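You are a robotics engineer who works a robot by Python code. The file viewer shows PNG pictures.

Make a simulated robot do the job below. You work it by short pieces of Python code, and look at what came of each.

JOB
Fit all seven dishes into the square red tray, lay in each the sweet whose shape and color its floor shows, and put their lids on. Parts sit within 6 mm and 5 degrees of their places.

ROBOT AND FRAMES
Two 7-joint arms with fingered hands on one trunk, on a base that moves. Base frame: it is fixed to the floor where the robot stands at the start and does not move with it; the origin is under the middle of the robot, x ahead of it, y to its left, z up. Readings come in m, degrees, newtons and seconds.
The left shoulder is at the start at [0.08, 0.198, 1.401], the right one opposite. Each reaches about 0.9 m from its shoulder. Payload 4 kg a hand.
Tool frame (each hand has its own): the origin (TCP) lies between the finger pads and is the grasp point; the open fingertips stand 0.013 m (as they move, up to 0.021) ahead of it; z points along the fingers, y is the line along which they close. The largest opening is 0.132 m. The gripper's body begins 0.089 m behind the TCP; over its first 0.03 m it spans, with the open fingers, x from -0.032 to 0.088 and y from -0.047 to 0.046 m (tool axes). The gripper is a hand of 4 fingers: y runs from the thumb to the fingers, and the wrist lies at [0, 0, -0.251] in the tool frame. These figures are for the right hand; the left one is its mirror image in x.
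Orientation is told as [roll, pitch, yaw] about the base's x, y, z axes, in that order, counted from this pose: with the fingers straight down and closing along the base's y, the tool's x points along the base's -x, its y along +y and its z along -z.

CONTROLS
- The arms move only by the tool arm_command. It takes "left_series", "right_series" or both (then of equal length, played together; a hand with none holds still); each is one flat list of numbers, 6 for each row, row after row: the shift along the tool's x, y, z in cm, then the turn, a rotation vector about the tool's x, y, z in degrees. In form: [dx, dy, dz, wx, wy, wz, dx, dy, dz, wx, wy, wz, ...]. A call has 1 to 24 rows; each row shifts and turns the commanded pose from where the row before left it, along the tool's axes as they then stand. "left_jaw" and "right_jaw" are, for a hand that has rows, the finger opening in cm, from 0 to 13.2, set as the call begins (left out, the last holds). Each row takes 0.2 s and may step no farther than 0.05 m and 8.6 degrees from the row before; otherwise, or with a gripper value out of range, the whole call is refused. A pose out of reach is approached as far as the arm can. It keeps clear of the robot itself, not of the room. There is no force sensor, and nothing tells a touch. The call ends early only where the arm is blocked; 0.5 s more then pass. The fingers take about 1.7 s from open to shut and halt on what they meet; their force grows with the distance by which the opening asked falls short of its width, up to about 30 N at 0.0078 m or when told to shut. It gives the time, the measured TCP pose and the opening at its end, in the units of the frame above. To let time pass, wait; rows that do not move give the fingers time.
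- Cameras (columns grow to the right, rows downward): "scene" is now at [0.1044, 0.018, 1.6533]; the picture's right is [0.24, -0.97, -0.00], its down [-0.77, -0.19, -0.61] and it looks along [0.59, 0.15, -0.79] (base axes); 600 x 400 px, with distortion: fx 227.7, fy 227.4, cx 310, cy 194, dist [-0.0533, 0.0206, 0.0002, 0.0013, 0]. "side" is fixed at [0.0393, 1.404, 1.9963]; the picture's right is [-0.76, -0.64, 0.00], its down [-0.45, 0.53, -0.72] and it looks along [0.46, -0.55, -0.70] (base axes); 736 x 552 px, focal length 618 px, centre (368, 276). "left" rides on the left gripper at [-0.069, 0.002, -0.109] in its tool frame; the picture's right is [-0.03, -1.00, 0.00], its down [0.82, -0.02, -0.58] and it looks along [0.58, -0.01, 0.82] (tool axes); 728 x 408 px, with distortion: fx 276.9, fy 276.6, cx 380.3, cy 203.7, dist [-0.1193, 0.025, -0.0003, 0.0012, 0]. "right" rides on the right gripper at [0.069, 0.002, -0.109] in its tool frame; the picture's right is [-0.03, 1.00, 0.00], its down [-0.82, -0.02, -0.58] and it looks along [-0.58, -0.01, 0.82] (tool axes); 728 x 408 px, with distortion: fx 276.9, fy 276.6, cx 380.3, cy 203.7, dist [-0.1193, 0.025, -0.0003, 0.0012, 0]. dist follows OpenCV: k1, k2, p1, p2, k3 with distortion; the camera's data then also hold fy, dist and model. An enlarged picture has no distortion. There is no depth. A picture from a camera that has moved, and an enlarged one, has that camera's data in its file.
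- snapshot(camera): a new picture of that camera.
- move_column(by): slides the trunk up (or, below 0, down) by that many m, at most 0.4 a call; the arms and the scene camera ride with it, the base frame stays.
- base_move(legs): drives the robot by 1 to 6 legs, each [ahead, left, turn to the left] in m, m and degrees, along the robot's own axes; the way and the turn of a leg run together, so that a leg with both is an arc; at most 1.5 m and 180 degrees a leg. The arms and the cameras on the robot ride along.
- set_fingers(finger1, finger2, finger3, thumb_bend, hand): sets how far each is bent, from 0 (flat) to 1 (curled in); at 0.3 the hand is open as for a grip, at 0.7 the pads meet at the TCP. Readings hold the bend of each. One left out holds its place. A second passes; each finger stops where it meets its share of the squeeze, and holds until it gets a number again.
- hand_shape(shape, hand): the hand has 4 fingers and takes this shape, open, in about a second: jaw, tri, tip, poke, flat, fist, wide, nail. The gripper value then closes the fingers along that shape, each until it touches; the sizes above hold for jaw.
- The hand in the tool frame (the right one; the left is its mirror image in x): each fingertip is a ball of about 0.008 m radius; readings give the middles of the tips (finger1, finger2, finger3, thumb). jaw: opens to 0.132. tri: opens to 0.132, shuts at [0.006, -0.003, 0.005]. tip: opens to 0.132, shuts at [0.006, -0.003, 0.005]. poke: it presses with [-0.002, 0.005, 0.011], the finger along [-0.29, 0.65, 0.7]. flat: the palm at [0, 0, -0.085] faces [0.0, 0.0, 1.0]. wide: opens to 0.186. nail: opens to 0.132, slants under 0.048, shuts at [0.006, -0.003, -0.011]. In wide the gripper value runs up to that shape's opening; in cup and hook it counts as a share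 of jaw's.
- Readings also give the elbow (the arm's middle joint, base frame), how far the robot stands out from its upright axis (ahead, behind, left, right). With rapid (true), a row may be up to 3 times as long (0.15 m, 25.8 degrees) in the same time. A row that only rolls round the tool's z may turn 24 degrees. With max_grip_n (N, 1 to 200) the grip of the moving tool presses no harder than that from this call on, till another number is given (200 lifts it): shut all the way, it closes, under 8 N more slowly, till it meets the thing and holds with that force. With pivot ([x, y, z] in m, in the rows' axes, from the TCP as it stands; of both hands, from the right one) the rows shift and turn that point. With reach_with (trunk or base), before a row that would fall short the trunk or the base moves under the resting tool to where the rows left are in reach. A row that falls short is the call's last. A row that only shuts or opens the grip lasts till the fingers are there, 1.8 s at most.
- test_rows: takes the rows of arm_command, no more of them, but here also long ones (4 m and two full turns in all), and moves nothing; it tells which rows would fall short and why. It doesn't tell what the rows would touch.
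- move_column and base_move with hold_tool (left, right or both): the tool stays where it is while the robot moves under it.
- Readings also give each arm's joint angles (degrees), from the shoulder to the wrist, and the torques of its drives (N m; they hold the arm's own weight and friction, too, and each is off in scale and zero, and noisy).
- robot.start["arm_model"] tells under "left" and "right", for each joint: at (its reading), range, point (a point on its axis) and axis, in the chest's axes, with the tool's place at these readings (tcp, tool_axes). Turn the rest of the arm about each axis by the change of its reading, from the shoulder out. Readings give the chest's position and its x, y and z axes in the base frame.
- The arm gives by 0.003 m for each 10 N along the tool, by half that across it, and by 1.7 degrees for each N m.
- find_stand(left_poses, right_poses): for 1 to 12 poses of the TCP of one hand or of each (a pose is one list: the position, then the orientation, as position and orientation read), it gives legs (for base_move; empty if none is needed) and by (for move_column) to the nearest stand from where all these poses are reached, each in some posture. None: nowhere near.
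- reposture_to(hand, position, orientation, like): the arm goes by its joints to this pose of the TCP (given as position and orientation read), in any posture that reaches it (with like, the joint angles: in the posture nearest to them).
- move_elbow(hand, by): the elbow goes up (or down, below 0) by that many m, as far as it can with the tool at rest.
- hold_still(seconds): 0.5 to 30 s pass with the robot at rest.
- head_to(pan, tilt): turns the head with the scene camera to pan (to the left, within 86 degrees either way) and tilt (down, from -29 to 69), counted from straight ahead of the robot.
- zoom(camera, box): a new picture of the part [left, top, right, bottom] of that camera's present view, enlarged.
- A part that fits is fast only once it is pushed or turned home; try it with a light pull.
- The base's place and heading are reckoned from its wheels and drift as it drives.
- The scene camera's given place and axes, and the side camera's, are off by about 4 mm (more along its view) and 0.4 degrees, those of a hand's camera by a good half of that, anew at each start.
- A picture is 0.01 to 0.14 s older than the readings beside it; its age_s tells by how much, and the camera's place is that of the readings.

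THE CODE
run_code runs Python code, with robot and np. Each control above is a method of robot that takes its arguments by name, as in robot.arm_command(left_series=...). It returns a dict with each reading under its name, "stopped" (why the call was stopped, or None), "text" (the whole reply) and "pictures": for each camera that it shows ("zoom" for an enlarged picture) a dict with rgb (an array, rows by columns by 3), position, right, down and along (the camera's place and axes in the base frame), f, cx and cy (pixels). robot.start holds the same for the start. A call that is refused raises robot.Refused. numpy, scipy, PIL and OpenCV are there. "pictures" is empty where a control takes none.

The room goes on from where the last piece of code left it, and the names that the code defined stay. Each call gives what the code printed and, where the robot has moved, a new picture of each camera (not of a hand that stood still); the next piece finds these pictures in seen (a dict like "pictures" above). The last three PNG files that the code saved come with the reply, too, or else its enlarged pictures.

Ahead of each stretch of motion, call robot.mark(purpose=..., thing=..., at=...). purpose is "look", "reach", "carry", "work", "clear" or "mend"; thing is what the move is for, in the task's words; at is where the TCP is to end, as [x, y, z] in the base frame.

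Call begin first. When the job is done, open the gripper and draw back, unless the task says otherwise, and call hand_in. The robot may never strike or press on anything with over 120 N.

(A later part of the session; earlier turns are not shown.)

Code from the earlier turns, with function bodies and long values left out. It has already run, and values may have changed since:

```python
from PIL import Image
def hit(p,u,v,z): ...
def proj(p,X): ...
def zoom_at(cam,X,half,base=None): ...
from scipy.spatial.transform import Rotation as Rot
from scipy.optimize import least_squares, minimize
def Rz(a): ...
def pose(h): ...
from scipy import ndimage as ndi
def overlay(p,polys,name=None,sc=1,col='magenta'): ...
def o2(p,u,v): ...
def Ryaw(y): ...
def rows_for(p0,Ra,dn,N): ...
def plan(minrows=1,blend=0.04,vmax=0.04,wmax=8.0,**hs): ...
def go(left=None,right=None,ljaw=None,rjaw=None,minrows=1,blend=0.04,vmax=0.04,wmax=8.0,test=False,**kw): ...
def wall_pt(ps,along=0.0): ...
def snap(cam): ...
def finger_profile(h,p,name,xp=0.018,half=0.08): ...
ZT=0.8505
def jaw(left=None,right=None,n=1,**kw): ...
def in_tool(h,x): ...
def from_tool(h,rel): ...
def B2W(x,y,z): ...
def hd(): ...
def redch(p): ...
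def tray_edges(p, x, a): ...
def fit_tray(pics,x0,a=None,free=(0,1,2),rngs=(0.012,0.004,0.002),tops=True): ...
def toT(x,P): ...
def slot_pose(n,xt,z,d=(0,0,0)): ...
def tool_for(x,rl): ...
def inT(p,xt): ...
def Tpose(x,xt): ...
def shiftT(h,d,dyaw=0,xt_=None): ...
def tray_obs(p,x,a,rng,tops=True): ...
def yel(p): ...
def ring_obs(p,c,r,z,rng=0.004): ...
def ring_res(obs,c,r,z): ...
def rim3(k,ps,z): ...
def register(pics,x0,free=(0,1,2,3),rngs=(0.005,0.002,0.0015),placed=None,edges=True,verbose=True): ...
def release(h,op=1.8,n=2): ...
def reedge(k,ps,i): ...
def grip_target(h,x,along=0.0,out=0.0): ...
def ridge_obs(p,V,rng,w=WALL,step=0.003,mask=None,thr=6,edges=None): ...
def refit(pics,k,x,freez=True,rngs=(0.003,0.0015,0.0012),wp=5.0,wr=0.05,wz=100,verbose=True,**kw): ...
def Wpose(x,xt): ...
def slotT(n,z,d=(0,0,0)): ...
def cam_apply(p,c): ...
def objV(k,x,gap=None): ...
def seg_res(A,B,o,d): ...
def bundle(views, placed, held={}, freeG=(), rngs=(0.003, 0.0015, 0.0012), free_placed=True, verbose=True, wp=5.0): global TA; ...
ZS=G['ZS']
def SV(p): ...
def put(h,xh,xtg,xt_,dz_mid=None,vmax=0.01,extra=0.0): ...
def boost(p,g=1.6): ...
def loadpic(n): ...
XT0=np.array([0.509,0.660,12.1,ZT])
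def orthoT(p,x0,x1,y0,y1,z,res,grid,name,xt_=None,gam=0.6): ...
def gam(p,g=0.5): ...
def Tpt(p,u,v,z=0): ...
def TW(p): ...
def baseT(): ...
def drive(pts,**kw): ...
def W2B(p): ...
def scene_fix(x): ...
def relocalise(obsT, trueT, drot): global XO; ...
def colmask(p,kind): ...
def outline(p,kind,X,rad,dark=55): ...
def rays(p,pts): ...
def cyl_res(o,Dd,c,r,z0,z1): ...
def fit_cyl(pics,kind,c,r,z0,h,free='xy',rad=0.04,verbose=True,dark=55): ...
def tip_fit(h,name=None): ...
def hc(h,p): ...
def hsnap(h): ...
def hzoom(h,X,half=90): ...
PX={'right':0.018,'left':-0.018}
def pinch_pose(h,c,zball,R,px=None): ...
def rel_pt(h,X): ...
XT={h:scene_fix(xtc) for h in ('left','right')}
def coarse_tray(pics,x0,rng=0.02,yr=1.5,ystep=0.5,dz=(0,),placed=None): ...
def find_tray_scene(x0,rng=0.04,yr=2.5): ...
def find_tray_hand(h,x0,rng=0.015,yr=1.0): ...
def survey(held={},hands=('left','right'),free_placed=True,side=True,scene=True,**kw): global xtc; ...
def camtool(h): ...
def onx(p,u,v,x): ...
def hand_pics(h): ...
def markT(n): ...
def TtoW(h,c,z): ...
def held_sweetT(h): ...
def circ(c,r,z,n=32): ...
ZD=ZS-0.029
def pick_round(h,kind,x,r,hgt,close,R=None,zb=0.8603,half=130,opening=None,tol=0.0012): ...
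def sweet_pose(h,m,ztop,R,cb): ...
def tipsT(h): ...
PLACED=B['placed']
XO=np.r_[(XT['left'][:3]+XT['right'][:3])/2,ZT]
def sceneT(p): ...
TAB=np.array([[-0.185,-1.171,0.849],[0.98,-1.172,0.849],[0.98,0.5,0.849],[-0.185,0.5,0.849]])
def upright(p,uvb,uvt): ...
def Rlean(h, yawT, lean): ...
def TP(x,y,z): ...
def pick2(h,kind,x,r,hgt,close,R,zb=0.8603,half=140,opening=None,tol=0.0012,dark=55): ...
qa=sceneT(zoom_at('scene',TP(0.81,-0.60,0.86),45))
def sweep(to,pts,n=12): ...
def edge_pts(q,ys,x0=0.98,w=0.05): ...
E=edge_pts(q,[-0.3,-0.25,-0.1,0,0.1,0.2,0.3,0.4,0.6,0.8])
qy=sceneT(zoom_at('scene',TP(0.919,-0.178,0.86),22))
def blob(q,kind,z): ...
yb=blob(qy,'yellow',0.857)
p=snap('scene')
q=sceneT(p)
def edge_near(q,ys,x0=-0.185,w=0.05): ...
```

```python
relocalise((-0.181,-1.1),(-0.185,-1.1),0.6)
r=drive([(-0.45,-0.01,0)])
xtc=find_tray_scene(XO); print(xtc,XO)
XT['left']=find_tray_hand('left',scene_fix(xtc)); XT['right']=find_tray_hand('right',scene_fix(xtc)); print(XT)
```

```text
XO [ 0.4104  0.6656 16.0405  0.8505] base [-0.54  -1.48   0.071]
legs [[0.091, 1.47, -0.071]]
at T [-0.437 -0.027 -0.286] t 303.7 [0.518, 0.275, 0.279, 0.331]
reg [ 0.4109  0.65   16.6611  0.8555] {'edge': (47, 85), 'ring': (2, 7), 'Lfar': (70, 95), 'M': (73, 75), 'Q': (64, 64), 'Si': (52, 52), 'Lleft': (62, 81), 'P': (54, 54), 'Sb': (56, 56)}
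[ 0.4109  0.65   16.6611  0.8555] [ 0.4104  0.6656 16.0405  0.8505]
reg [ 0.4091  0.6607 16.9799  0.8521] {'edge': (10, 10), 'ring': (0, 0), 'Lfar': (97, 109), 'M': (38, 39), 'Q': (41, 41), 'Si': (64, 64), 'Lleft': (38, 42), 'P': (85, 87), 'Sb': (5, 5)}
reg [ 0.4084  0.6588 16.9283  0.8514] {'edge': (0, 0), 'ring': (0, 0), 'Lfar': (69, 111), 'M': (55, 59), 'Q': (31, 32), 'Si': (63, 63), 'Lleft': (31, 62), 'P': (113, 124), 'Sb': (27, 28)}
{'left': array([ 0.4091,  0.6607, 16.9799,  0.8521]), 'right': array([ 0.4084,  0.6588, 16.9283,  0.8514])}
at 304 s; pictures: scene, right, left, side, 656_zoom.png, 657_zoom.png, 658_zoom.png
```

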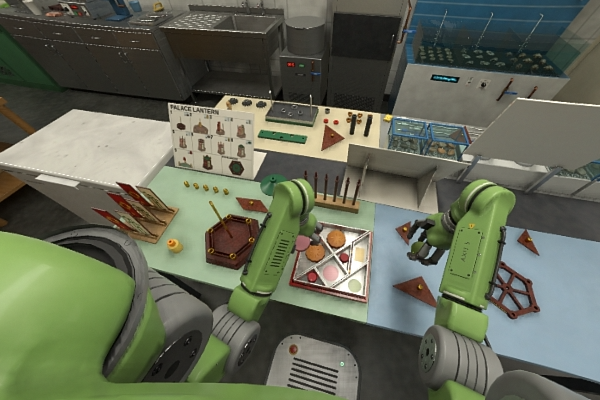

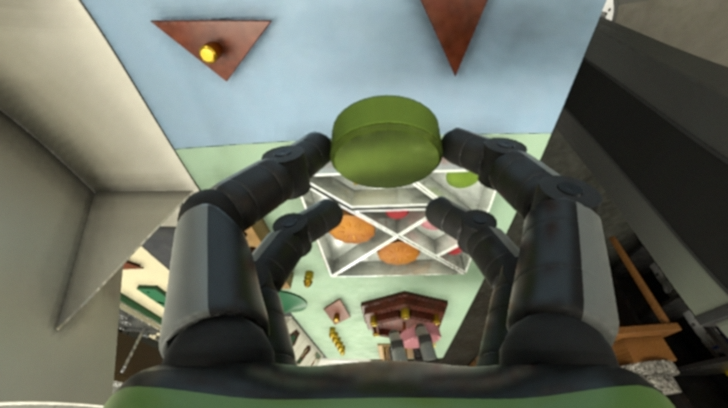

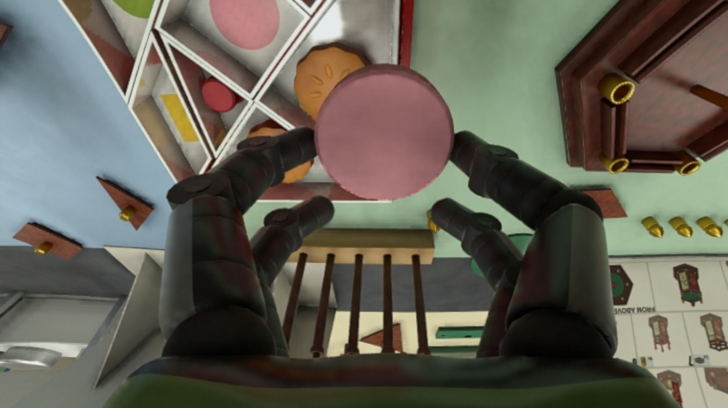

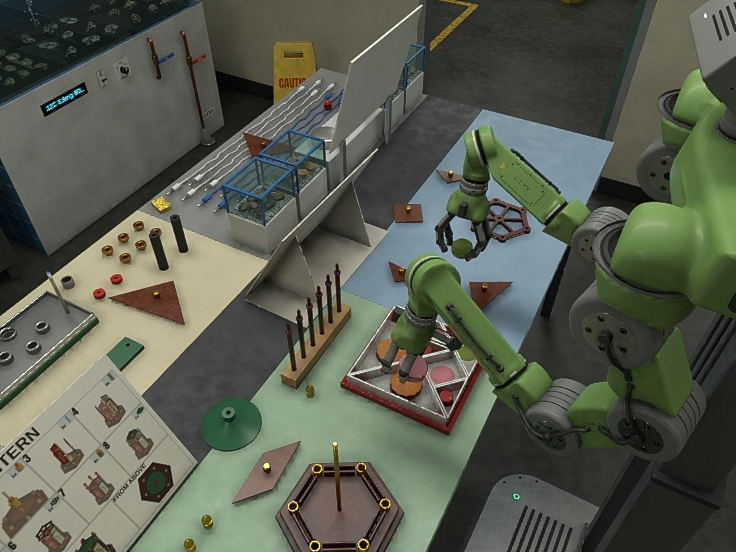

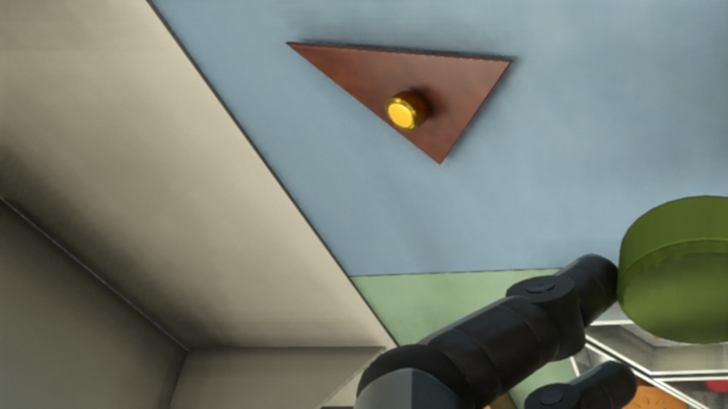

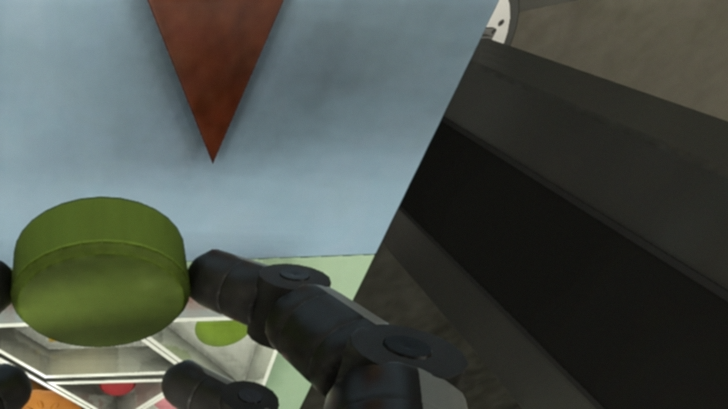

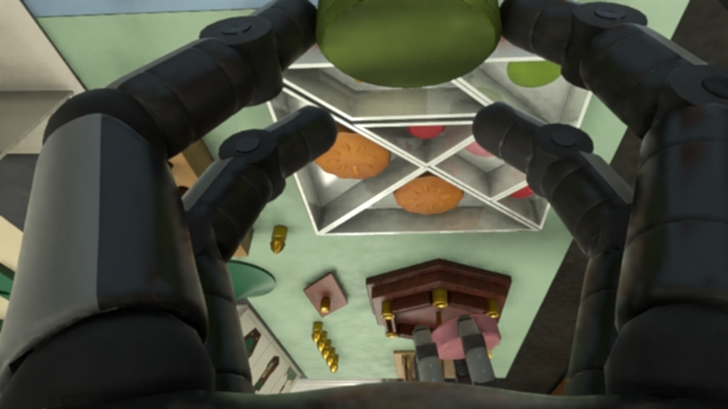

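```python
XO=np.r_[(XT['left'][:3]+XT['right'][:3])/2,ZT]
def fit_held(h,kind,r,hgt=0.016,t0=0,name=None,dark=30):
    p,R=pose(h); X=p+R@np.array([PX[h],0,0.007]); q=hzoom(h,X,130)
    pts=outline(q,kind,X,0.04,dark); o=R.T@(q['position']-p); d=rays(q,pts)@R
    F=np.diag([-1.,1,-1])
    def frame(t): return Rot.from_euler('y',t,degrees=True).as_matrix()@F   # columns: sweet axes in the tool frame
    def f(y):
        S=frame(y[3]); c=y[:3]/1000
        res=cyl_res((o-c)@S,d@S,np.zeros(2),r,-hgt/2+0.0005,hgt/2-0.001)*1000
        return np.r_[res,(y[2]-8.3)*0.8]
    best=None
    for t in (-30,-15,0,15,30):
        s=least_squares(f,[PX[h]*1000,0,8.3,t],loss='cauchy',f_scale=0.8)
        if best is None or s.cost<best.cost: best=s
    y=best.x; S=frame(y[3]); up=R@S[:,2]
    print(h,kind,y.round(1),'inl %d/%d'%((abs(f(y))<1).sum(),len(pts)),'axis in base',(Rz(-hd())@up[:2]).round(3),'tilt',np.degrees(np.arccos(up[2])).round(1))
    C=[p+(y[:3]/1000+circ((0,0),r,z)@S.T)@R.T for z in (-hgt/2,hgt/2-0.001)]
    if name: q['rgb']=(255*(q['rgb']/255.)**0.7).astype(np.uint8); overlay(q,C,name,col='cyan')
    return y[:3]/1000,S
HS={}
HS['left']=fit_held('left','pink',0.03,name='a.png'); HS['right']=fit_held('right','green',0.025,name='b.png')
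```

```text
left pink [-19.8  -0.6   8.8   2.4] inl 262/405 axis in base [-0.212  0.002] tilt 12.3
right green [15.3  0.7 13.8 28.8] inl 228/250 axis in base [-0.006  0.295] tilt 17.1
at 304 s; pictures: a.png, b.png
```

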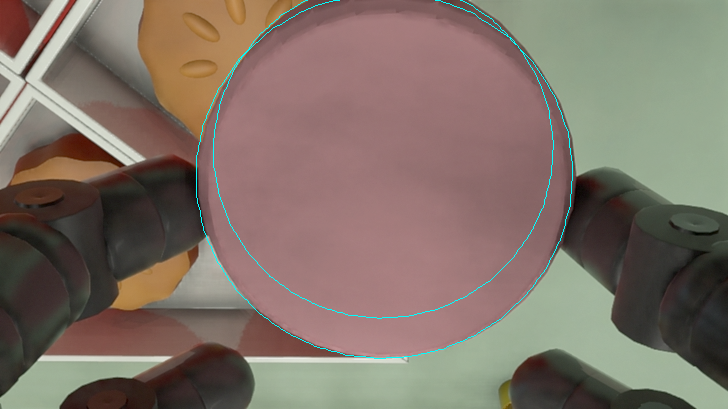

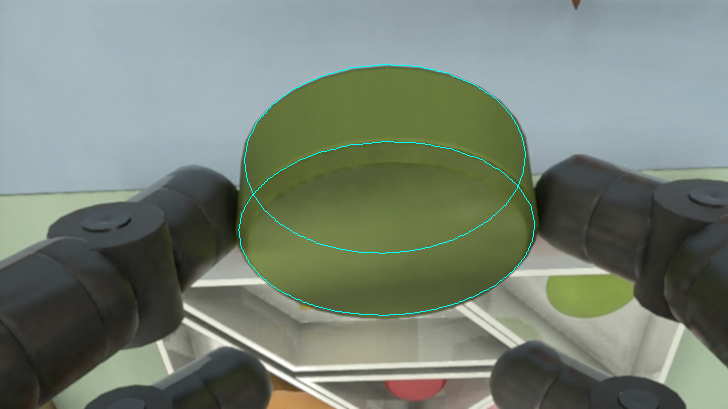

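```python
def level_pose(h,m,zball,yawT,cb=np.zeros(3)):
    c,S=HS[h]; t=np.degrees(np.arctan2(-S[0,2],-S[2,2]))
    y=XT[h][2]+yawT+(180 if h=='right' else 0)
    R=Ryaw(y)@Rot.from_euler('y',-t,degrees=True).as_matrix()
    assert (R@S[:,2])[2]>0.999,(R@S[:,2])
    dz=(R@(c-np.array([PX[h],0,0.005])))[2]
    return TtoW(h,np.array(m[:2])-cb[:2],zball+dz-cb[2])-R@c,R
def heldT(h):
    p,R=pose(h); X=p+R@HS[h][0]; return np.r_[toT(XT[h],X),X[2]-XT[h][3]+ZT]
for yT in (-90,-70):
    pt=level_pose('right',markT('M'),ZS+0.0105,yT)
    Wr=[(pt[0]+[0,0,0.045],pt[1]),(pt[0]+[0,0,0.006],pt[1],0.02)]
    t=go(right=Wr+[pt],test=True)
    if 'fall short' not in t['text']: break
print(yT, W2B(pt[0]))
```

```text
9 rows; every row is in reach
right fingertips at the last pose, as now bent (base frame): [[0.323, 0.538, 0.9], [0.318, 0.569, 0.918], [0.373, 0.586, 0.918], [0.383, 0.556, 0.901]]
-90 [ 0.3505 -0.0564]
at 304 s; pictures: scene, side
```

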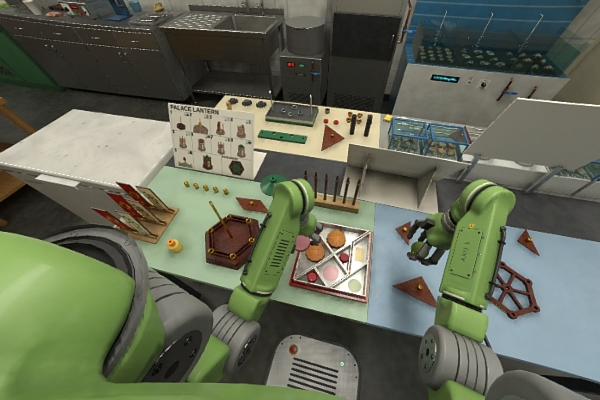

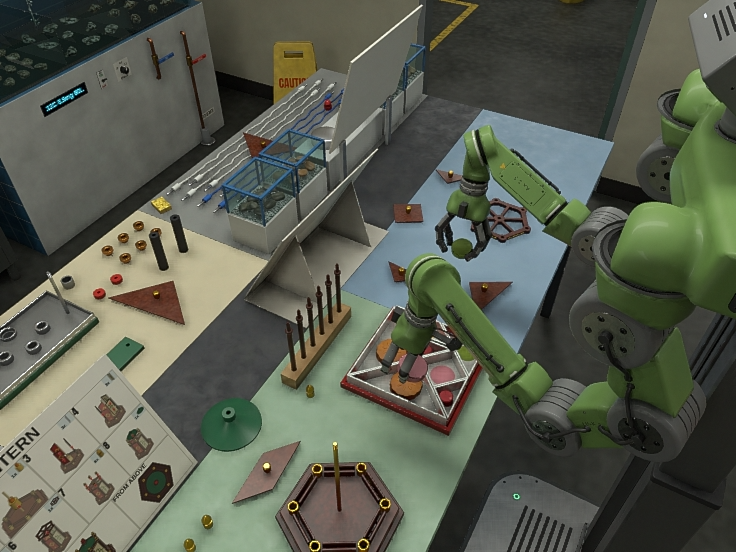

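```python
robot.mark(purpose='carry',thing='green sweet into the medium dish',at=[float(v) for v in pt[0]])
go(right=Wr,blend=0.02)
B=survey(hands=('right',),scene=False,free_placed=False)
HS['right']=fit_held('right','green',0.025)
hs=heldT('right')+B['cams']['right'][:3]; print(hs,markT('M')); print(tipsT('right').round(4))
def hview(h,half=180,g=0.7):
    p,R=pose(h); q=cam_apply(inT(hzoom(h,p+R@np.array([PX[h],0,0.01]),half),XT[h]),B['cams'][h]); q['rgb']=(255*(q['rgb']/255.)**g).astype(np.uint8); return q
overlay(hview('right'),[circ(hs,0.025,hs[2]+0.007),circ(hs,0.025,hs[2]-0.008),circ(markT('M'),0.025,ZD)]+[B['V'][n] for n in PLACED],'a.png',sc=2,col='cyan')
```

```text
right 9 rows; at [0.3507 0.5601 0.9179] [-0.1, -28.8, 107.0] err mm [-0.1  0.2 -2. ] deg [-0.01 -0.1   0.02] gap 0.0442 q [-4, -33, 42, 95, 165, 126, -36]
  side [-1.69 -0.28  1.01  0.04 -0.04  0.04] edge 55/55, Lfar 77/80, M 32/33, Q 58/59, Si 25/25, Lleft 100/101, P 16/19, Sb 56/56
  right [-0.67  0.57 -0.19 -0.05 -0.13 -0.12] edge 51/51, Lfar 68/68, M 73/75, Q 92/94, Si 44/45, Lleft 63/63, P 77/77, Sb 52/52
  Lfar off mm/deg [0.32 2.26 0.25]
  M off mm/deg [ 0.36  0.27 -0.18]
  Q off mm/deg [0.55 0.08 0.08]
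  Si off mm/deg [ 1.13  2.63 -0.03]
  Lleft off mm/deg [ 0.04 -0.05  0.29]
  P off mm/deg [ 0.04 -0.42  0.35]
  Sb off mm/deg [ 0.72 -1.28  0.4 ]
right green [21.3  0.3  5.6 26.6] inl 149/320 axis in base [-0.001 -0.038] tilt 2.2
[-0.0849 -0.0931  0.9009] [-0.0846 -0.0845]
[[-0.1176 -0.0905  0.9028]
 [-0.114  -0.0595  0.9206]
 [-0.0559 -0.059   0.9203]
 [-0.0538 -0.0896  0.9024]]
at 306 s; pictures: scene, right, side, a.png
```

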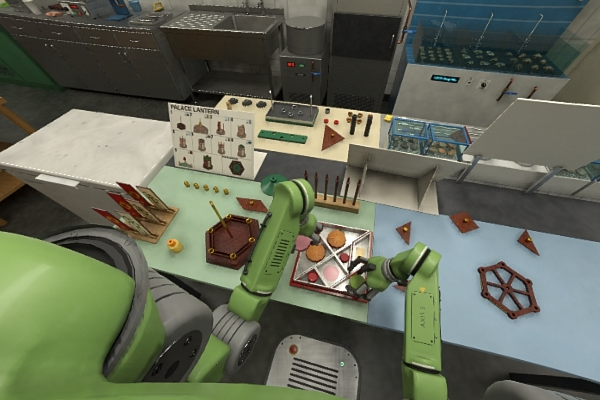

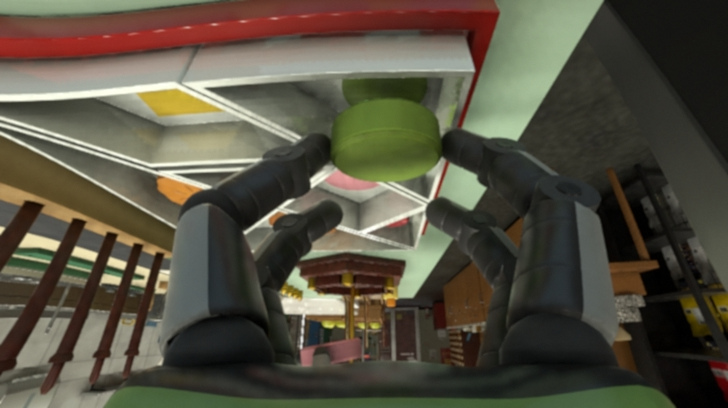

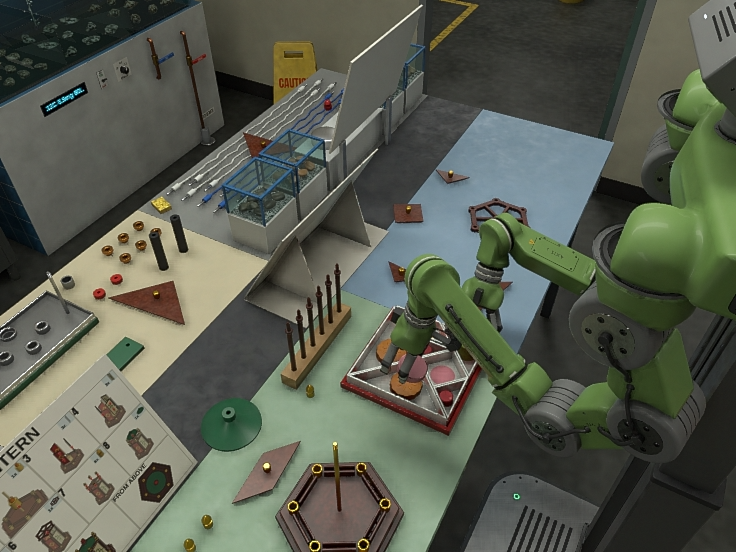

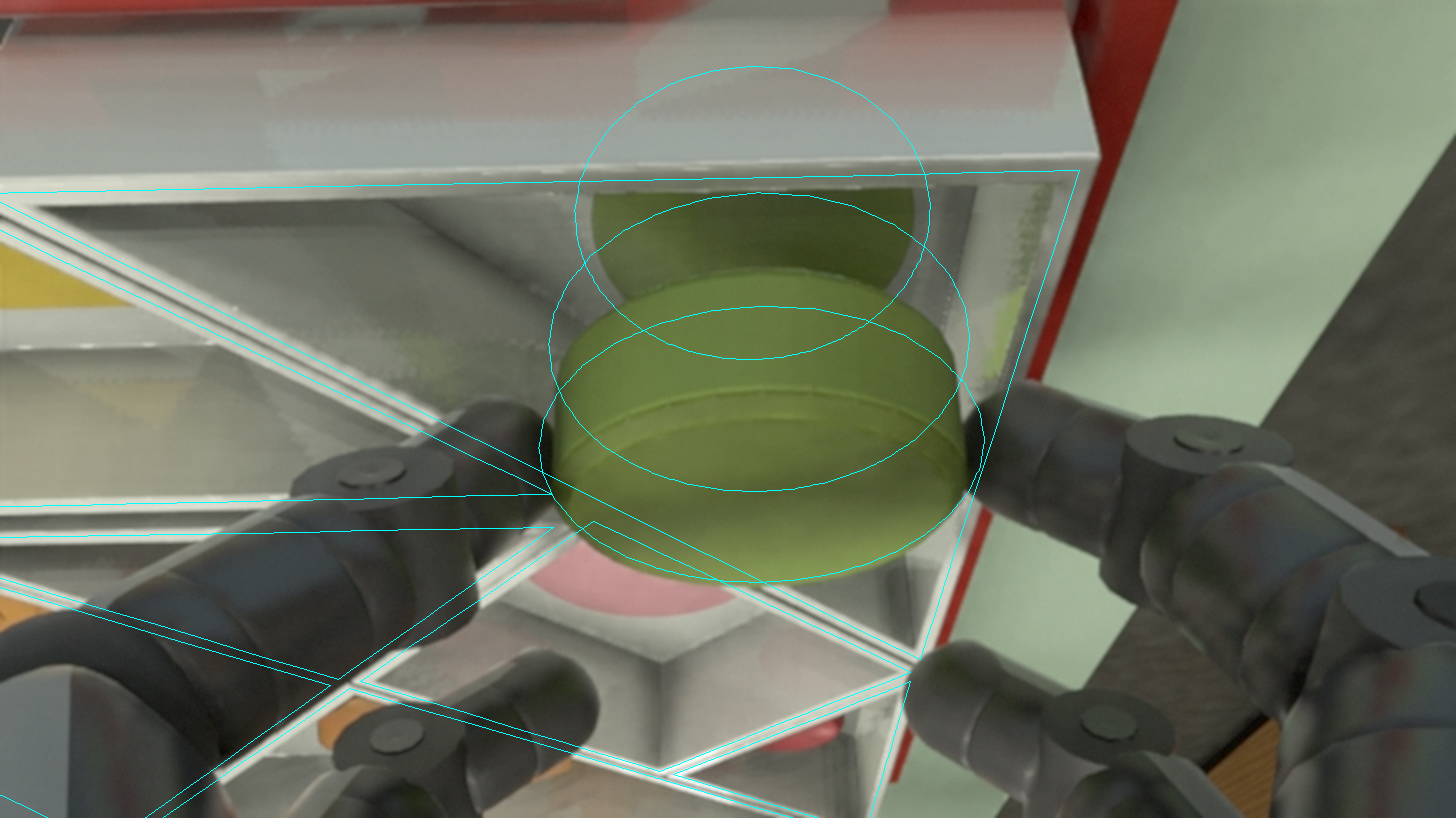

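```python
q=hview('right')
pts=np.array([(765,268),(700,275),(630,300),(580,335),(560,370),(830,274),(890,297),(935,335),(957,375),(554,430),(552,470),(966,430),(967,470),(570,520),(620,555),(690,579),(760,585),(830,577),(900,553),(950,515)])/2-0.25
o=q['position']; d=rays(q,pts)
def fr(y): return Rot.from_euler('xy',[y[3],0],degrees=True).as_matrix()
def f(y): S=fr(y); return cyl_res((o-y[:3]/1000)@S,d@S,np.zeros(2),0.025,-0.0072,0.0072)*1000
s=least_squares(f,[-85,-85,893,0]); print(s.x.round(1),f(s.x).round(1))
S=fr(s.x); overlay(q,[s.x[:3]/1000+circ((0,0),0.025,z)@S.T for z in (-0.0072,0.0072)],'a.png',sc=2,col='cyan')
sv=SV(zoom_at('side',np.r_[XT0[:2]+Rz(XT0[2])@np.array([-0.085,-0.085]),0.89],30))
sc_=zoom_at('scene',TtoW('right',(-0.085,-0.085),0.89),25); Image.fromarray(sc_['rgb']).save('b.png')
```

```text
[-84.8 -84.  898.   -6.7] [-0.  -0.1 -0.3  0.2  0.4  0.  -0.3 -0.5  0.2  0.6  0.5  0.6  0.3 -0.4 -1.  -0.   0.5  0.2 -0.2 -0.3]
at 306 s; pictures: a.png, b.png
```

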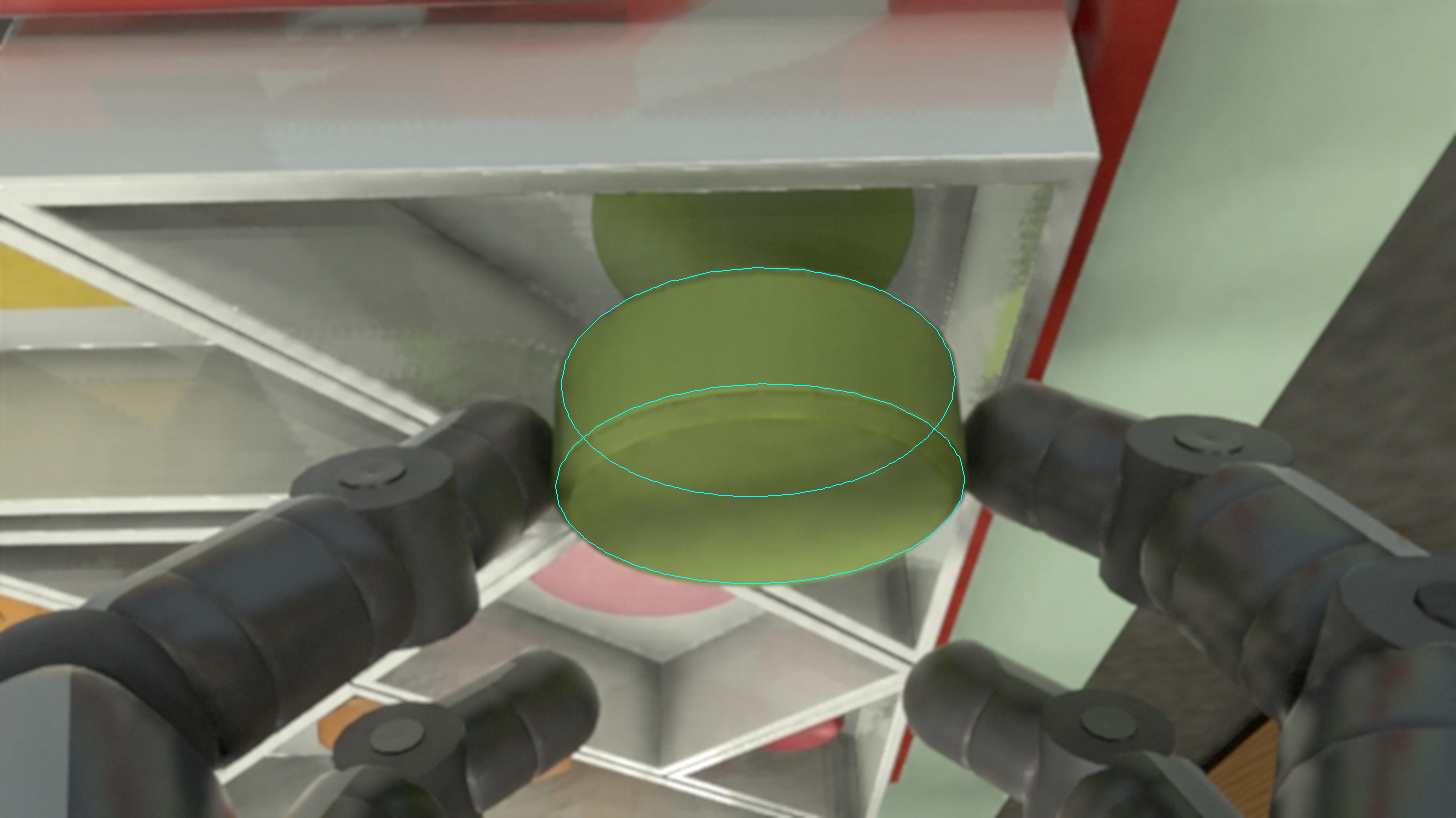

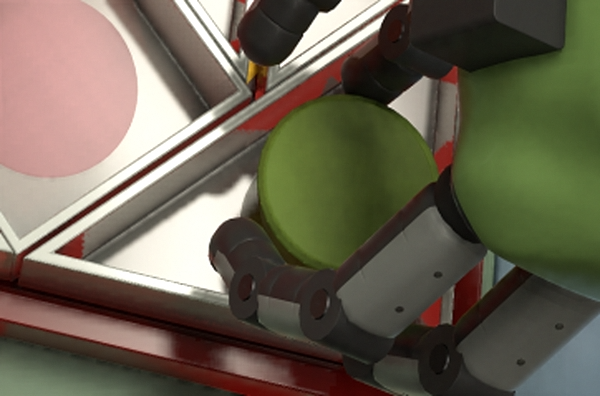

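```python
B=survey(hands=('right',),free_placed=False,verbose=False)
def sview(c,half,g=0.8):
    q=cam_apply(inT(zoom_at('scene',Wpose(np.r_[c[:2],0,0.89,0,0],xtc)[[0,1,3]],half),xtc),B['cams']['scene']); q['rgb']=(255*(q['rgb']/255.)**g).astype(np.uint8); return q
q2=sview((-0.085,-0.085),25)
overlay(q2,[s.x[:3]/1000+circ((0,0),0.025,z)@S.T for z in (-0.0072,0.0072)]+[B['V'][n] for n in PLACED],'a.png',sc=2,col='cyan')
```

```text
at 306 s; pictures: a.png
```

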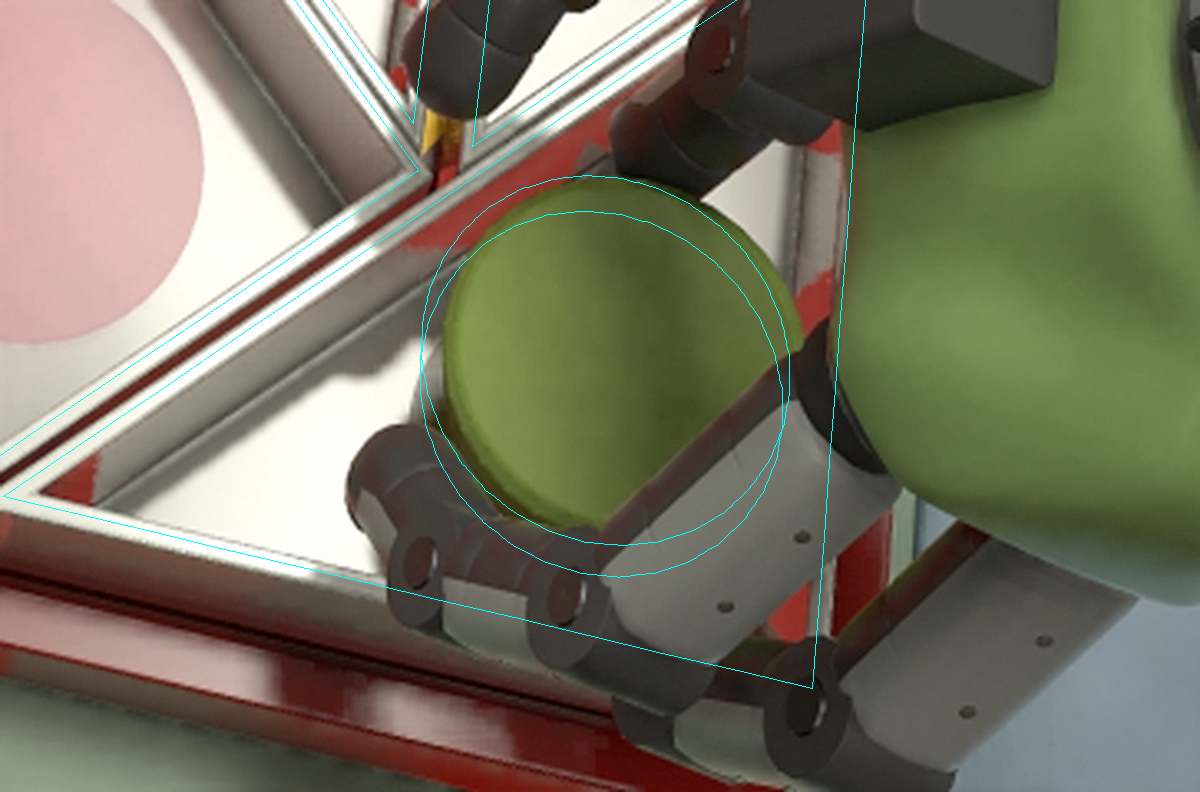

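```python
p,R=shiftT('right',(0.0004,0.002,-0.0036),0,XT['right'])
go(right=[(p,R)])
print(tipsT('right').round(4))
robot.mark(purpose='clear',thing='green sweet',at=[float(v) for v in p])
release('right',5.4,n=3)
B=survey(hands=('right',),verbose=True)
m=markT('M')
overlay(sview(m,25),[circ(m,0.025,ZD+0.0152)]+[B['V'][n] for n in PLACED],'a.png',sc=2,col='cyan')
overlay(hview('right'),[circ(m,0.025,ZD+0.0152)]+[B['V'][n] for n in PLACED],'b.png',sc=1,col='cyan')
```

```text
right 1 rows; at [0.3502 0.5629 0.9165] [-0.1, -28.8, 107.0] err mm [-0.3  0.8  2.2] deg [0. 0. 0.] gap 0.0442 q [-4, -31, 38, 97, 165, 126, -35]
[[-0.1173 -0.0876  0.9014]
 [-0.1136 -0.0566  0.9192]
 [-0.0555 -0.0561  0.9189]
 [-0.0535 -0.0867  0.901 ]]
released 0.054
  side [-0.69 -0.38  2.31  0.07  0.02  0.05] edge 56/56, Lfar 77/78, M 26/28, Q 58/59, Si 24/24, Lleft 100/101, P 12/14, Sb 56/56
  scene [ 0.11 -0.89 -3.08  0.09 -0.08 -0.05] edge 52/52, ring 1/5, Lfar 93/93, M 34/34, Q 63/63, Si 46/48, Lleft 80/80, P 46/46, Sb 56/56
  right [-0.18  0.28 -0.09 -0.04 -0.07 -0.03] edge 74/74, Lfar 87/87, M 124/124, Q 114/114, Si 58/59, Lleft 50/53, P 70/70, Sb 48/48
  Lfar off mm/deg [0.49 2.43 0.24]
  M off mm/deg [ 0.49  0.19 -0.12]
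  Q off mm/deg [0.45 0.09 0.1 ]
  Si off mm/deg [ 1.25  2.68 -0.  ]
  Lleft off mm/deg [-0.09  0.04  0.27]
  P off mm/deg [ 0.32 -0.37  0.38]
  Sb off mm/deg [ 0.83 -1.26  0.42]
at 308 s; pictures: scene, right, side, a.png, b.png
```

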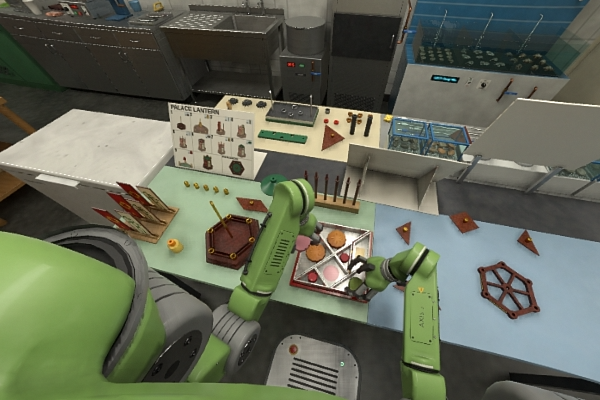

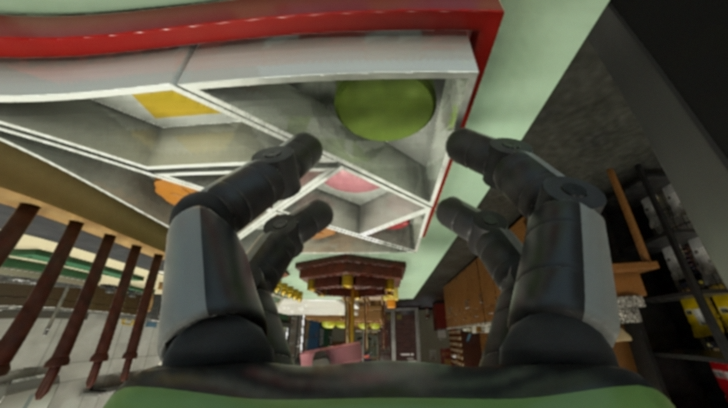

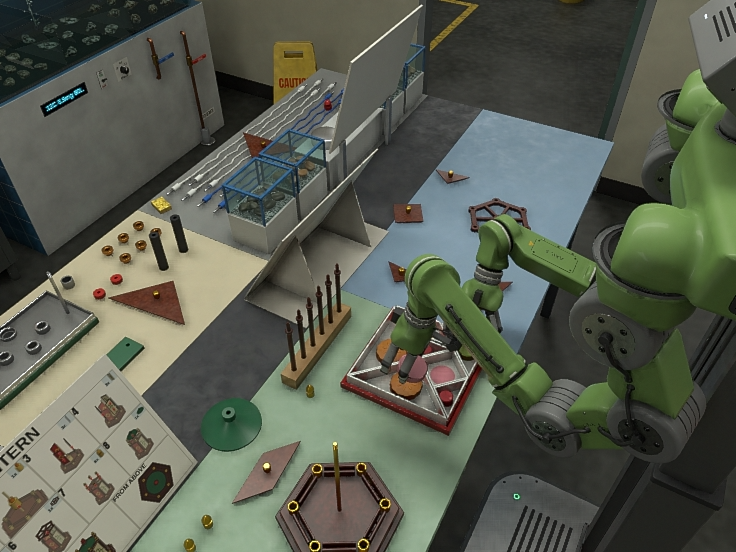

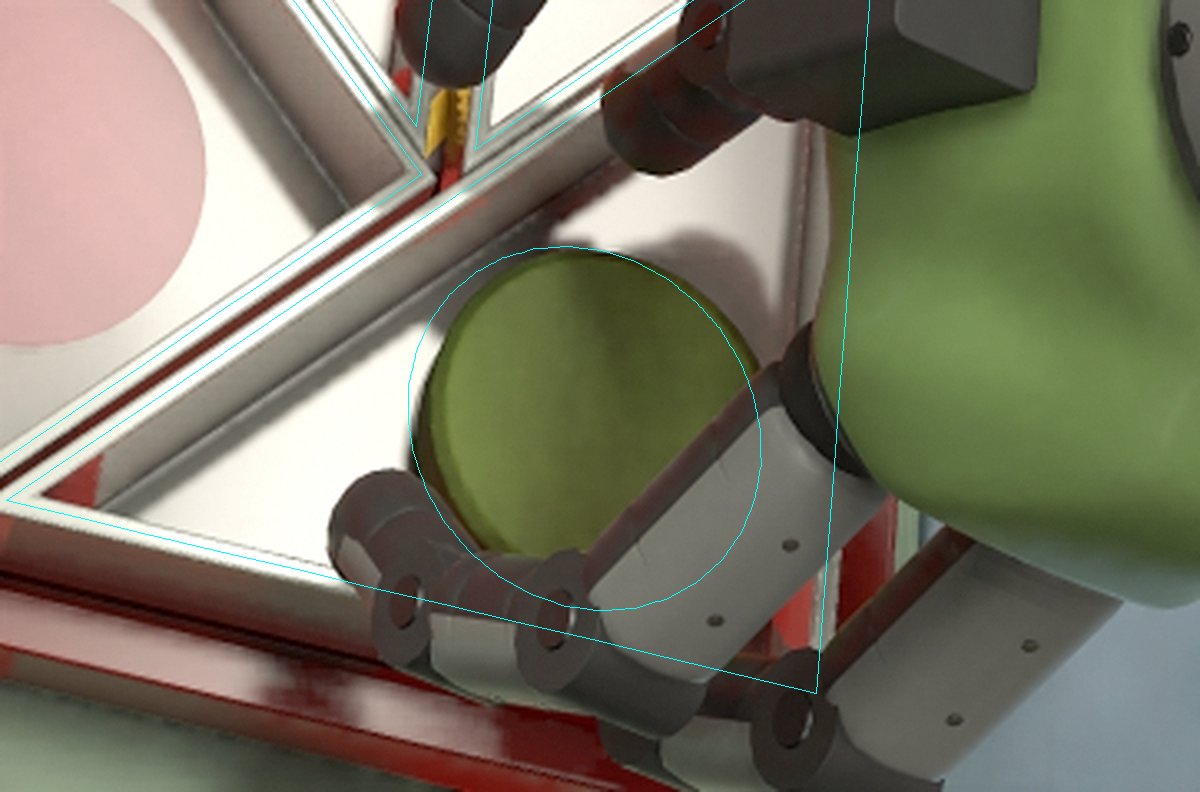

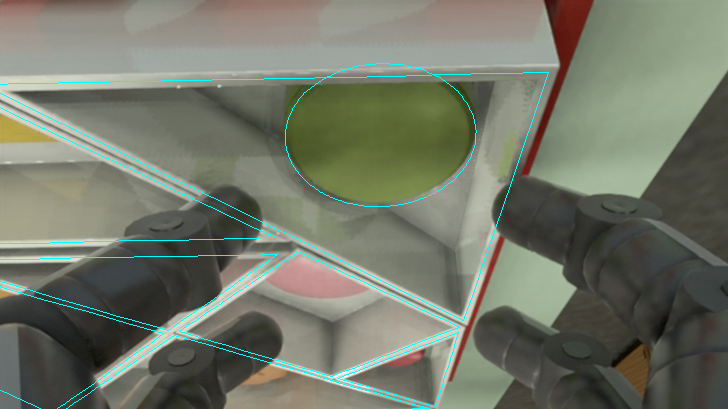

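```python
PLACED=B['placed']
p,R=pose('right')
Wr=[(p+[0,0,0.045],R,0.03),(B2W(0.40,-0.19,1.0),Ryaw(hd()+20))]
pt=level_pose('left',markT('Q'),ZS+0.0095,180)
Wl=[(pt[0]+[0,0,0.05],pt[1]),(pt[0]+[0,0,0.008],pt[1],0.02)]
t=go(right=Wr,left=Wl,test=True)
if 'fall short' not in t['text']:
    robot.mark(purpose='carry',thing='pink sweet into the square dish',at=[float(v) for v in pt[0]])
    go(right=Wr,left=Wl,blend=0.025)
    B=survey(hands=('left',),free_placed=False,verbose=False)
    hs=heldT('left')+B['cams']['left'][:3]; print(hs,markT('Q')); print(tipsT('left').round(4))
    C=[circ(hs,0.03,hs[2]+0.007),circ(hs,0.03,hs[2]-0.008)]
    overlay(hview('left'),C+[B['V'][n] for n in PLACED],'a.png',sc=2,col='cyan')
    overlay(sview(hs,28),C+[B['V'][n] for n in PLACED],'b.png',sc=2,col='cyan')
```

```text
14 rows; every row is in reach
left fingertips at the last pose, as now bent (base frame): [[0.365, 0.606, 0.908], [0.399, 0.621, 0.906], [0.379, 0.684, 0.906], [0.344, 0.676, 0.908]]
right fingertips at the last pose, as now bent (base frame): [[0.398, 0.465, 0.994], [0.428, 0.486, 0.994], [0.469, 0.429, 0.994], [0.44, 0.408, 0.993]]
left 14 rows; at [0.3721 0.6475 0.9125] [0.2, -2.2, -163.2] err mm [ 0.5 -1.1 -0.3] deg [-0.14 -0.21 -0.17] gap 0.0544 q [-29, -14, 41, 80, 128, 140, 66]
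right 14 rows; at [0.4346 0.4467 0.9993] [0.3, 0.1, 35.7] err mm [ 1.2 -0.7 -0.7] deg [ 0.19  0.26 -0.05] gap 0.0541 q [-1, -32, 65, 85, 107, 163, -2]
[-0.0595  0.0019  0.9018] [-0.0595  0.    ]
[[-0.0579 -0.0363  0.9055]
 [-0.0207 -0.0322  0.9045]
 [-0.0219  0.0344  0.9044]
 [-0.0575  0.038   0.9056]]
at 311 s; pictures: scene, right, left, side, a.png, b.png
```

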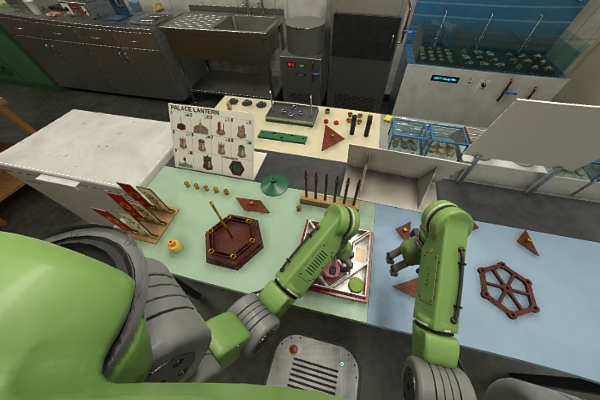

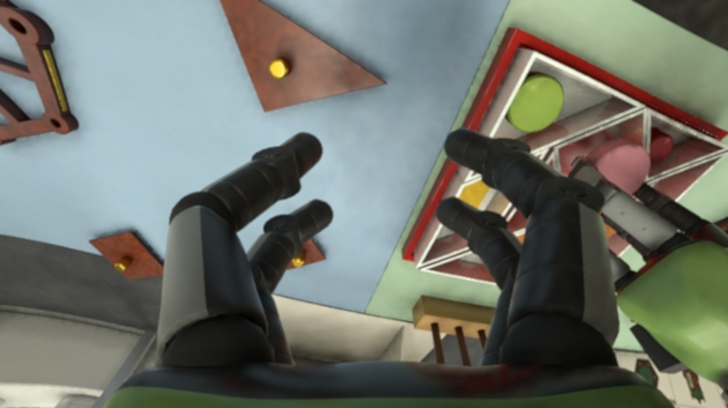

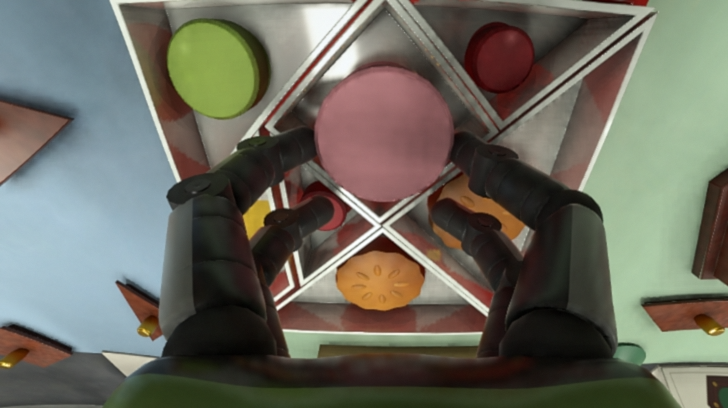

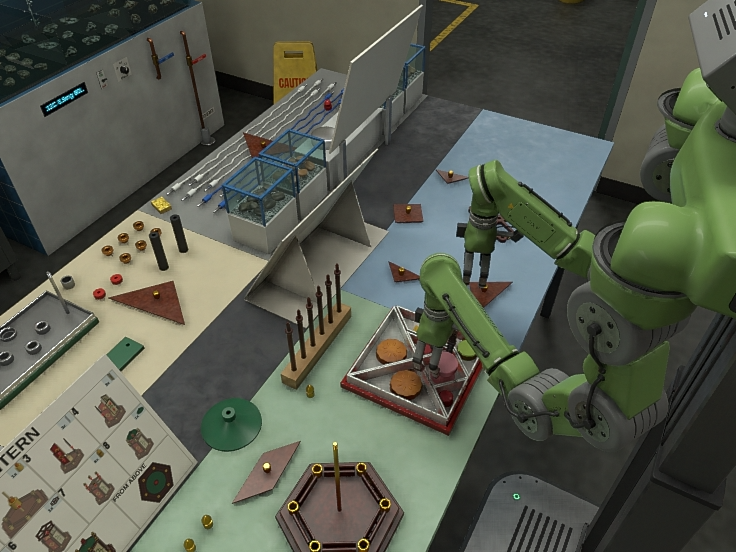

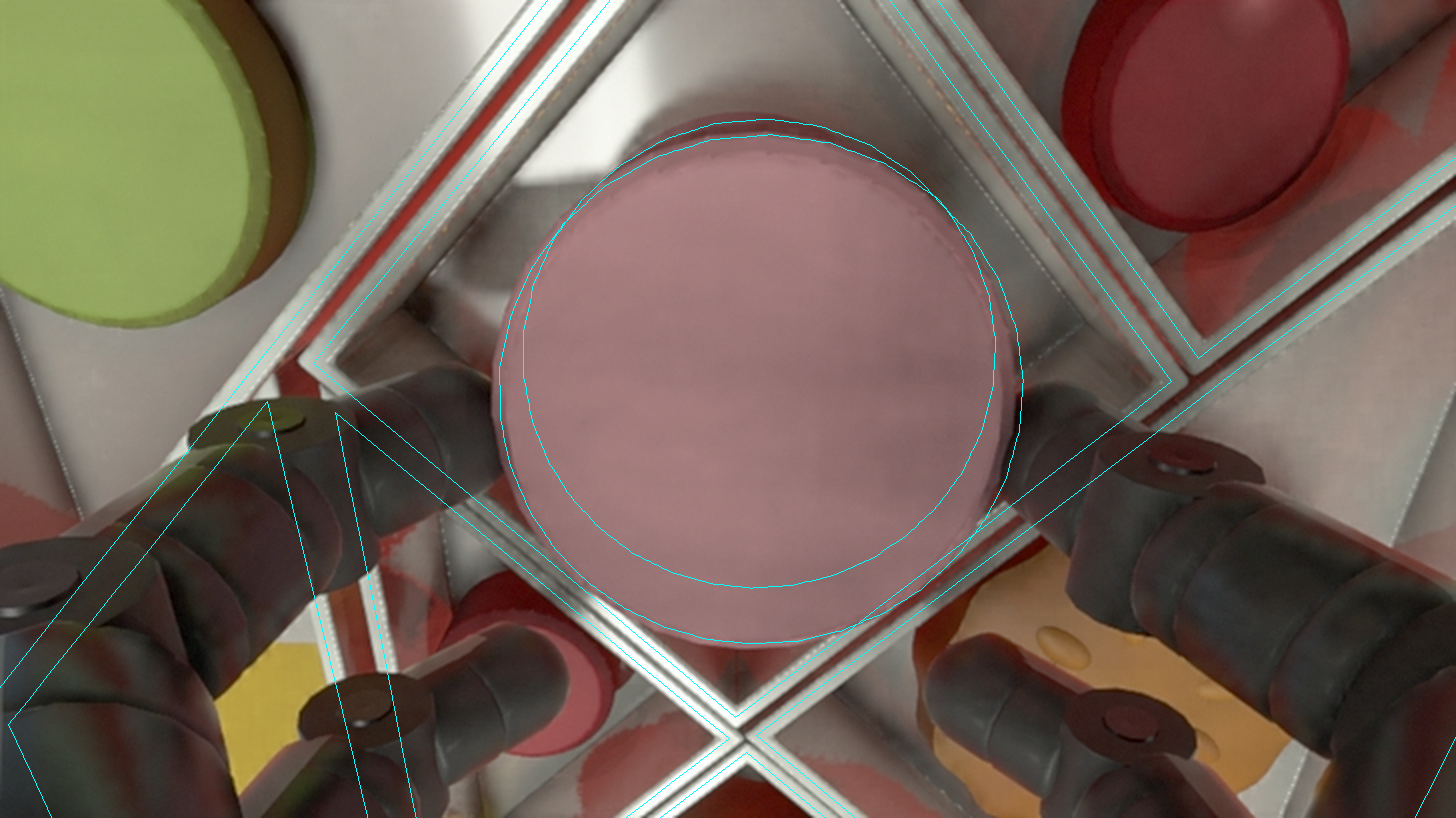

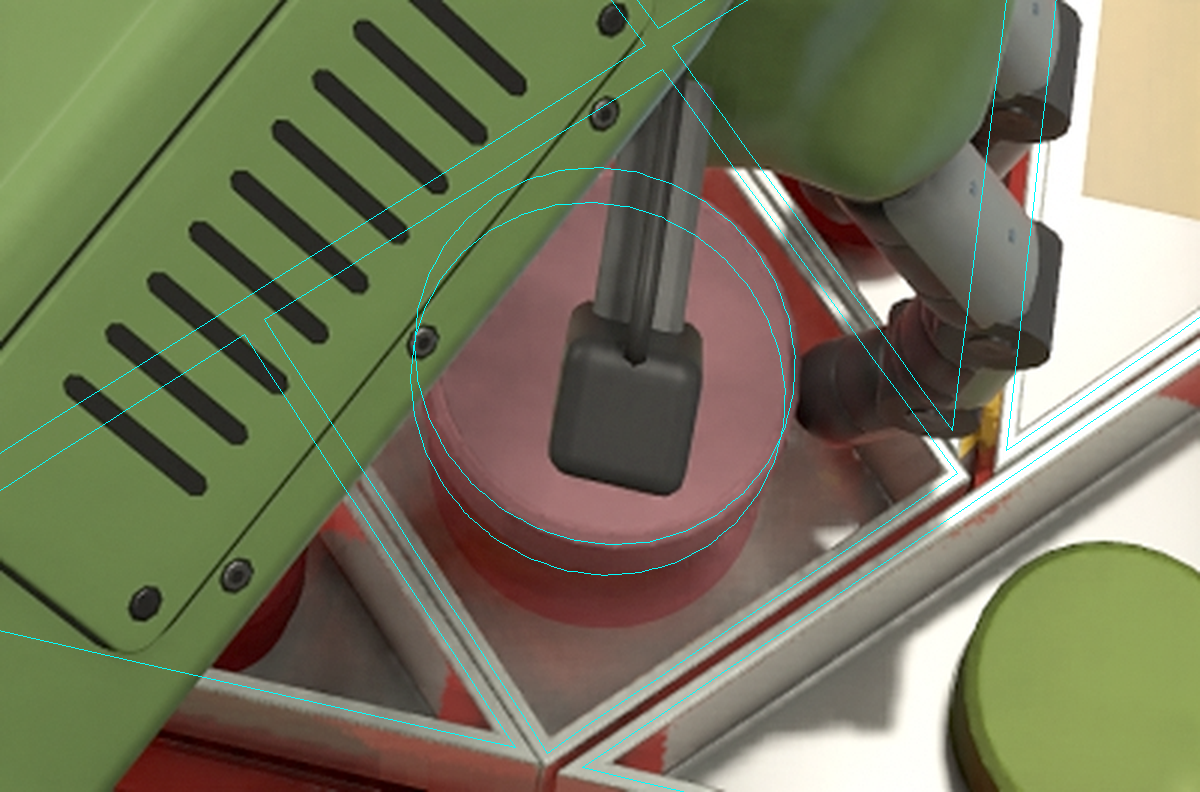

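```python
p,R=shiftT('left',(-0.0003,-0.001,-0.0062),0,XT['left'])
go(left=[(p,R)])
print(tipsT('left').round(4))
robot.mark(purpose='clear',thing='pink sweet',at=[float(v) for v in p])
release('left',6.3,n=3)
B=survey(hands=('left',),verbose=True)
m=markT('Q')
overlay(hview('left'),[circ(m,0.03,ZD+0.0152)]+[B['V'][n] for n in PLACED],'a.png',sc=1,col='cyan')
def sideview(c,half):
    return SV(zoom_at('side',np.r_[XT0[:2]+Rz(XT0[2])@np.array(c[:2]),0.86],half))
LA=sideview((0.81,-0.60),40); LB=sideview((0.68,0.12),50)
Image.fromarray(LB['rgb']).save('b.png'); Image.fromarray(qa['rgb']).resize((1200,792)).save('c.png')
```

```text
left 1 rows; at [0.3706 0.6455 0.9047] [0.1, -2.3, -163.2] err mm [-1.5 -1.  -1.6] deg [ 0.07  0.12 -0.  ] gap 0.0544 q [-29, -14, 40, 80, 129, 138, 68]
[[-0.0599 -0.0378  0.8976]
 [-0.0227 -0.0337  0.8966]
 [-0.0239  0.0329  0.8967]
 [-0.0595  0.0365  0.8979]]
released 0.0625
  side [-1.25 -0.22  1.28  0.05 -0.05 -0.  ] edge 54/54, Lfar 126/126, M 31/32, Q 55/55, Si 25/25, Lleft 113/113, P 32/32, Sb 56/56
  scene [-1.12 -3.31 -4.16  0.24 -0.17 -0.04] edge 81/81, Lfar 41/42, M 67/67, Q 36/37, Si 7/7, Lleft 32/33, P 58/59, Sb 21/24
  left [ 0.15  0.5  -0.05 -0.14  0.06 -0.16] Lfar 100/100, M 46/46, Q 97/97, Si 65/65, Lleft 86/86, P 21/21, Sb 32/32
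  Lfar off mm/deg [0.45 2.15 0.16]
  M off mm/deg [ 0.26  0.37 -0.22]
  Q off mm/deg [ 0.5  -0.07 -0.05]
  Si off mm/deg [ 1.08  2.58 -0.11]
  Lleft off mm/deg [ 0.05 -0.12  0.17]
  P off mm/deg [-0.15 -0.41  0.33]
  Sb off mm/deg [ 0.85 -1.21  0.41]
at 313 s; pictures: scene, left, side, a.png, b.png, c.png
```

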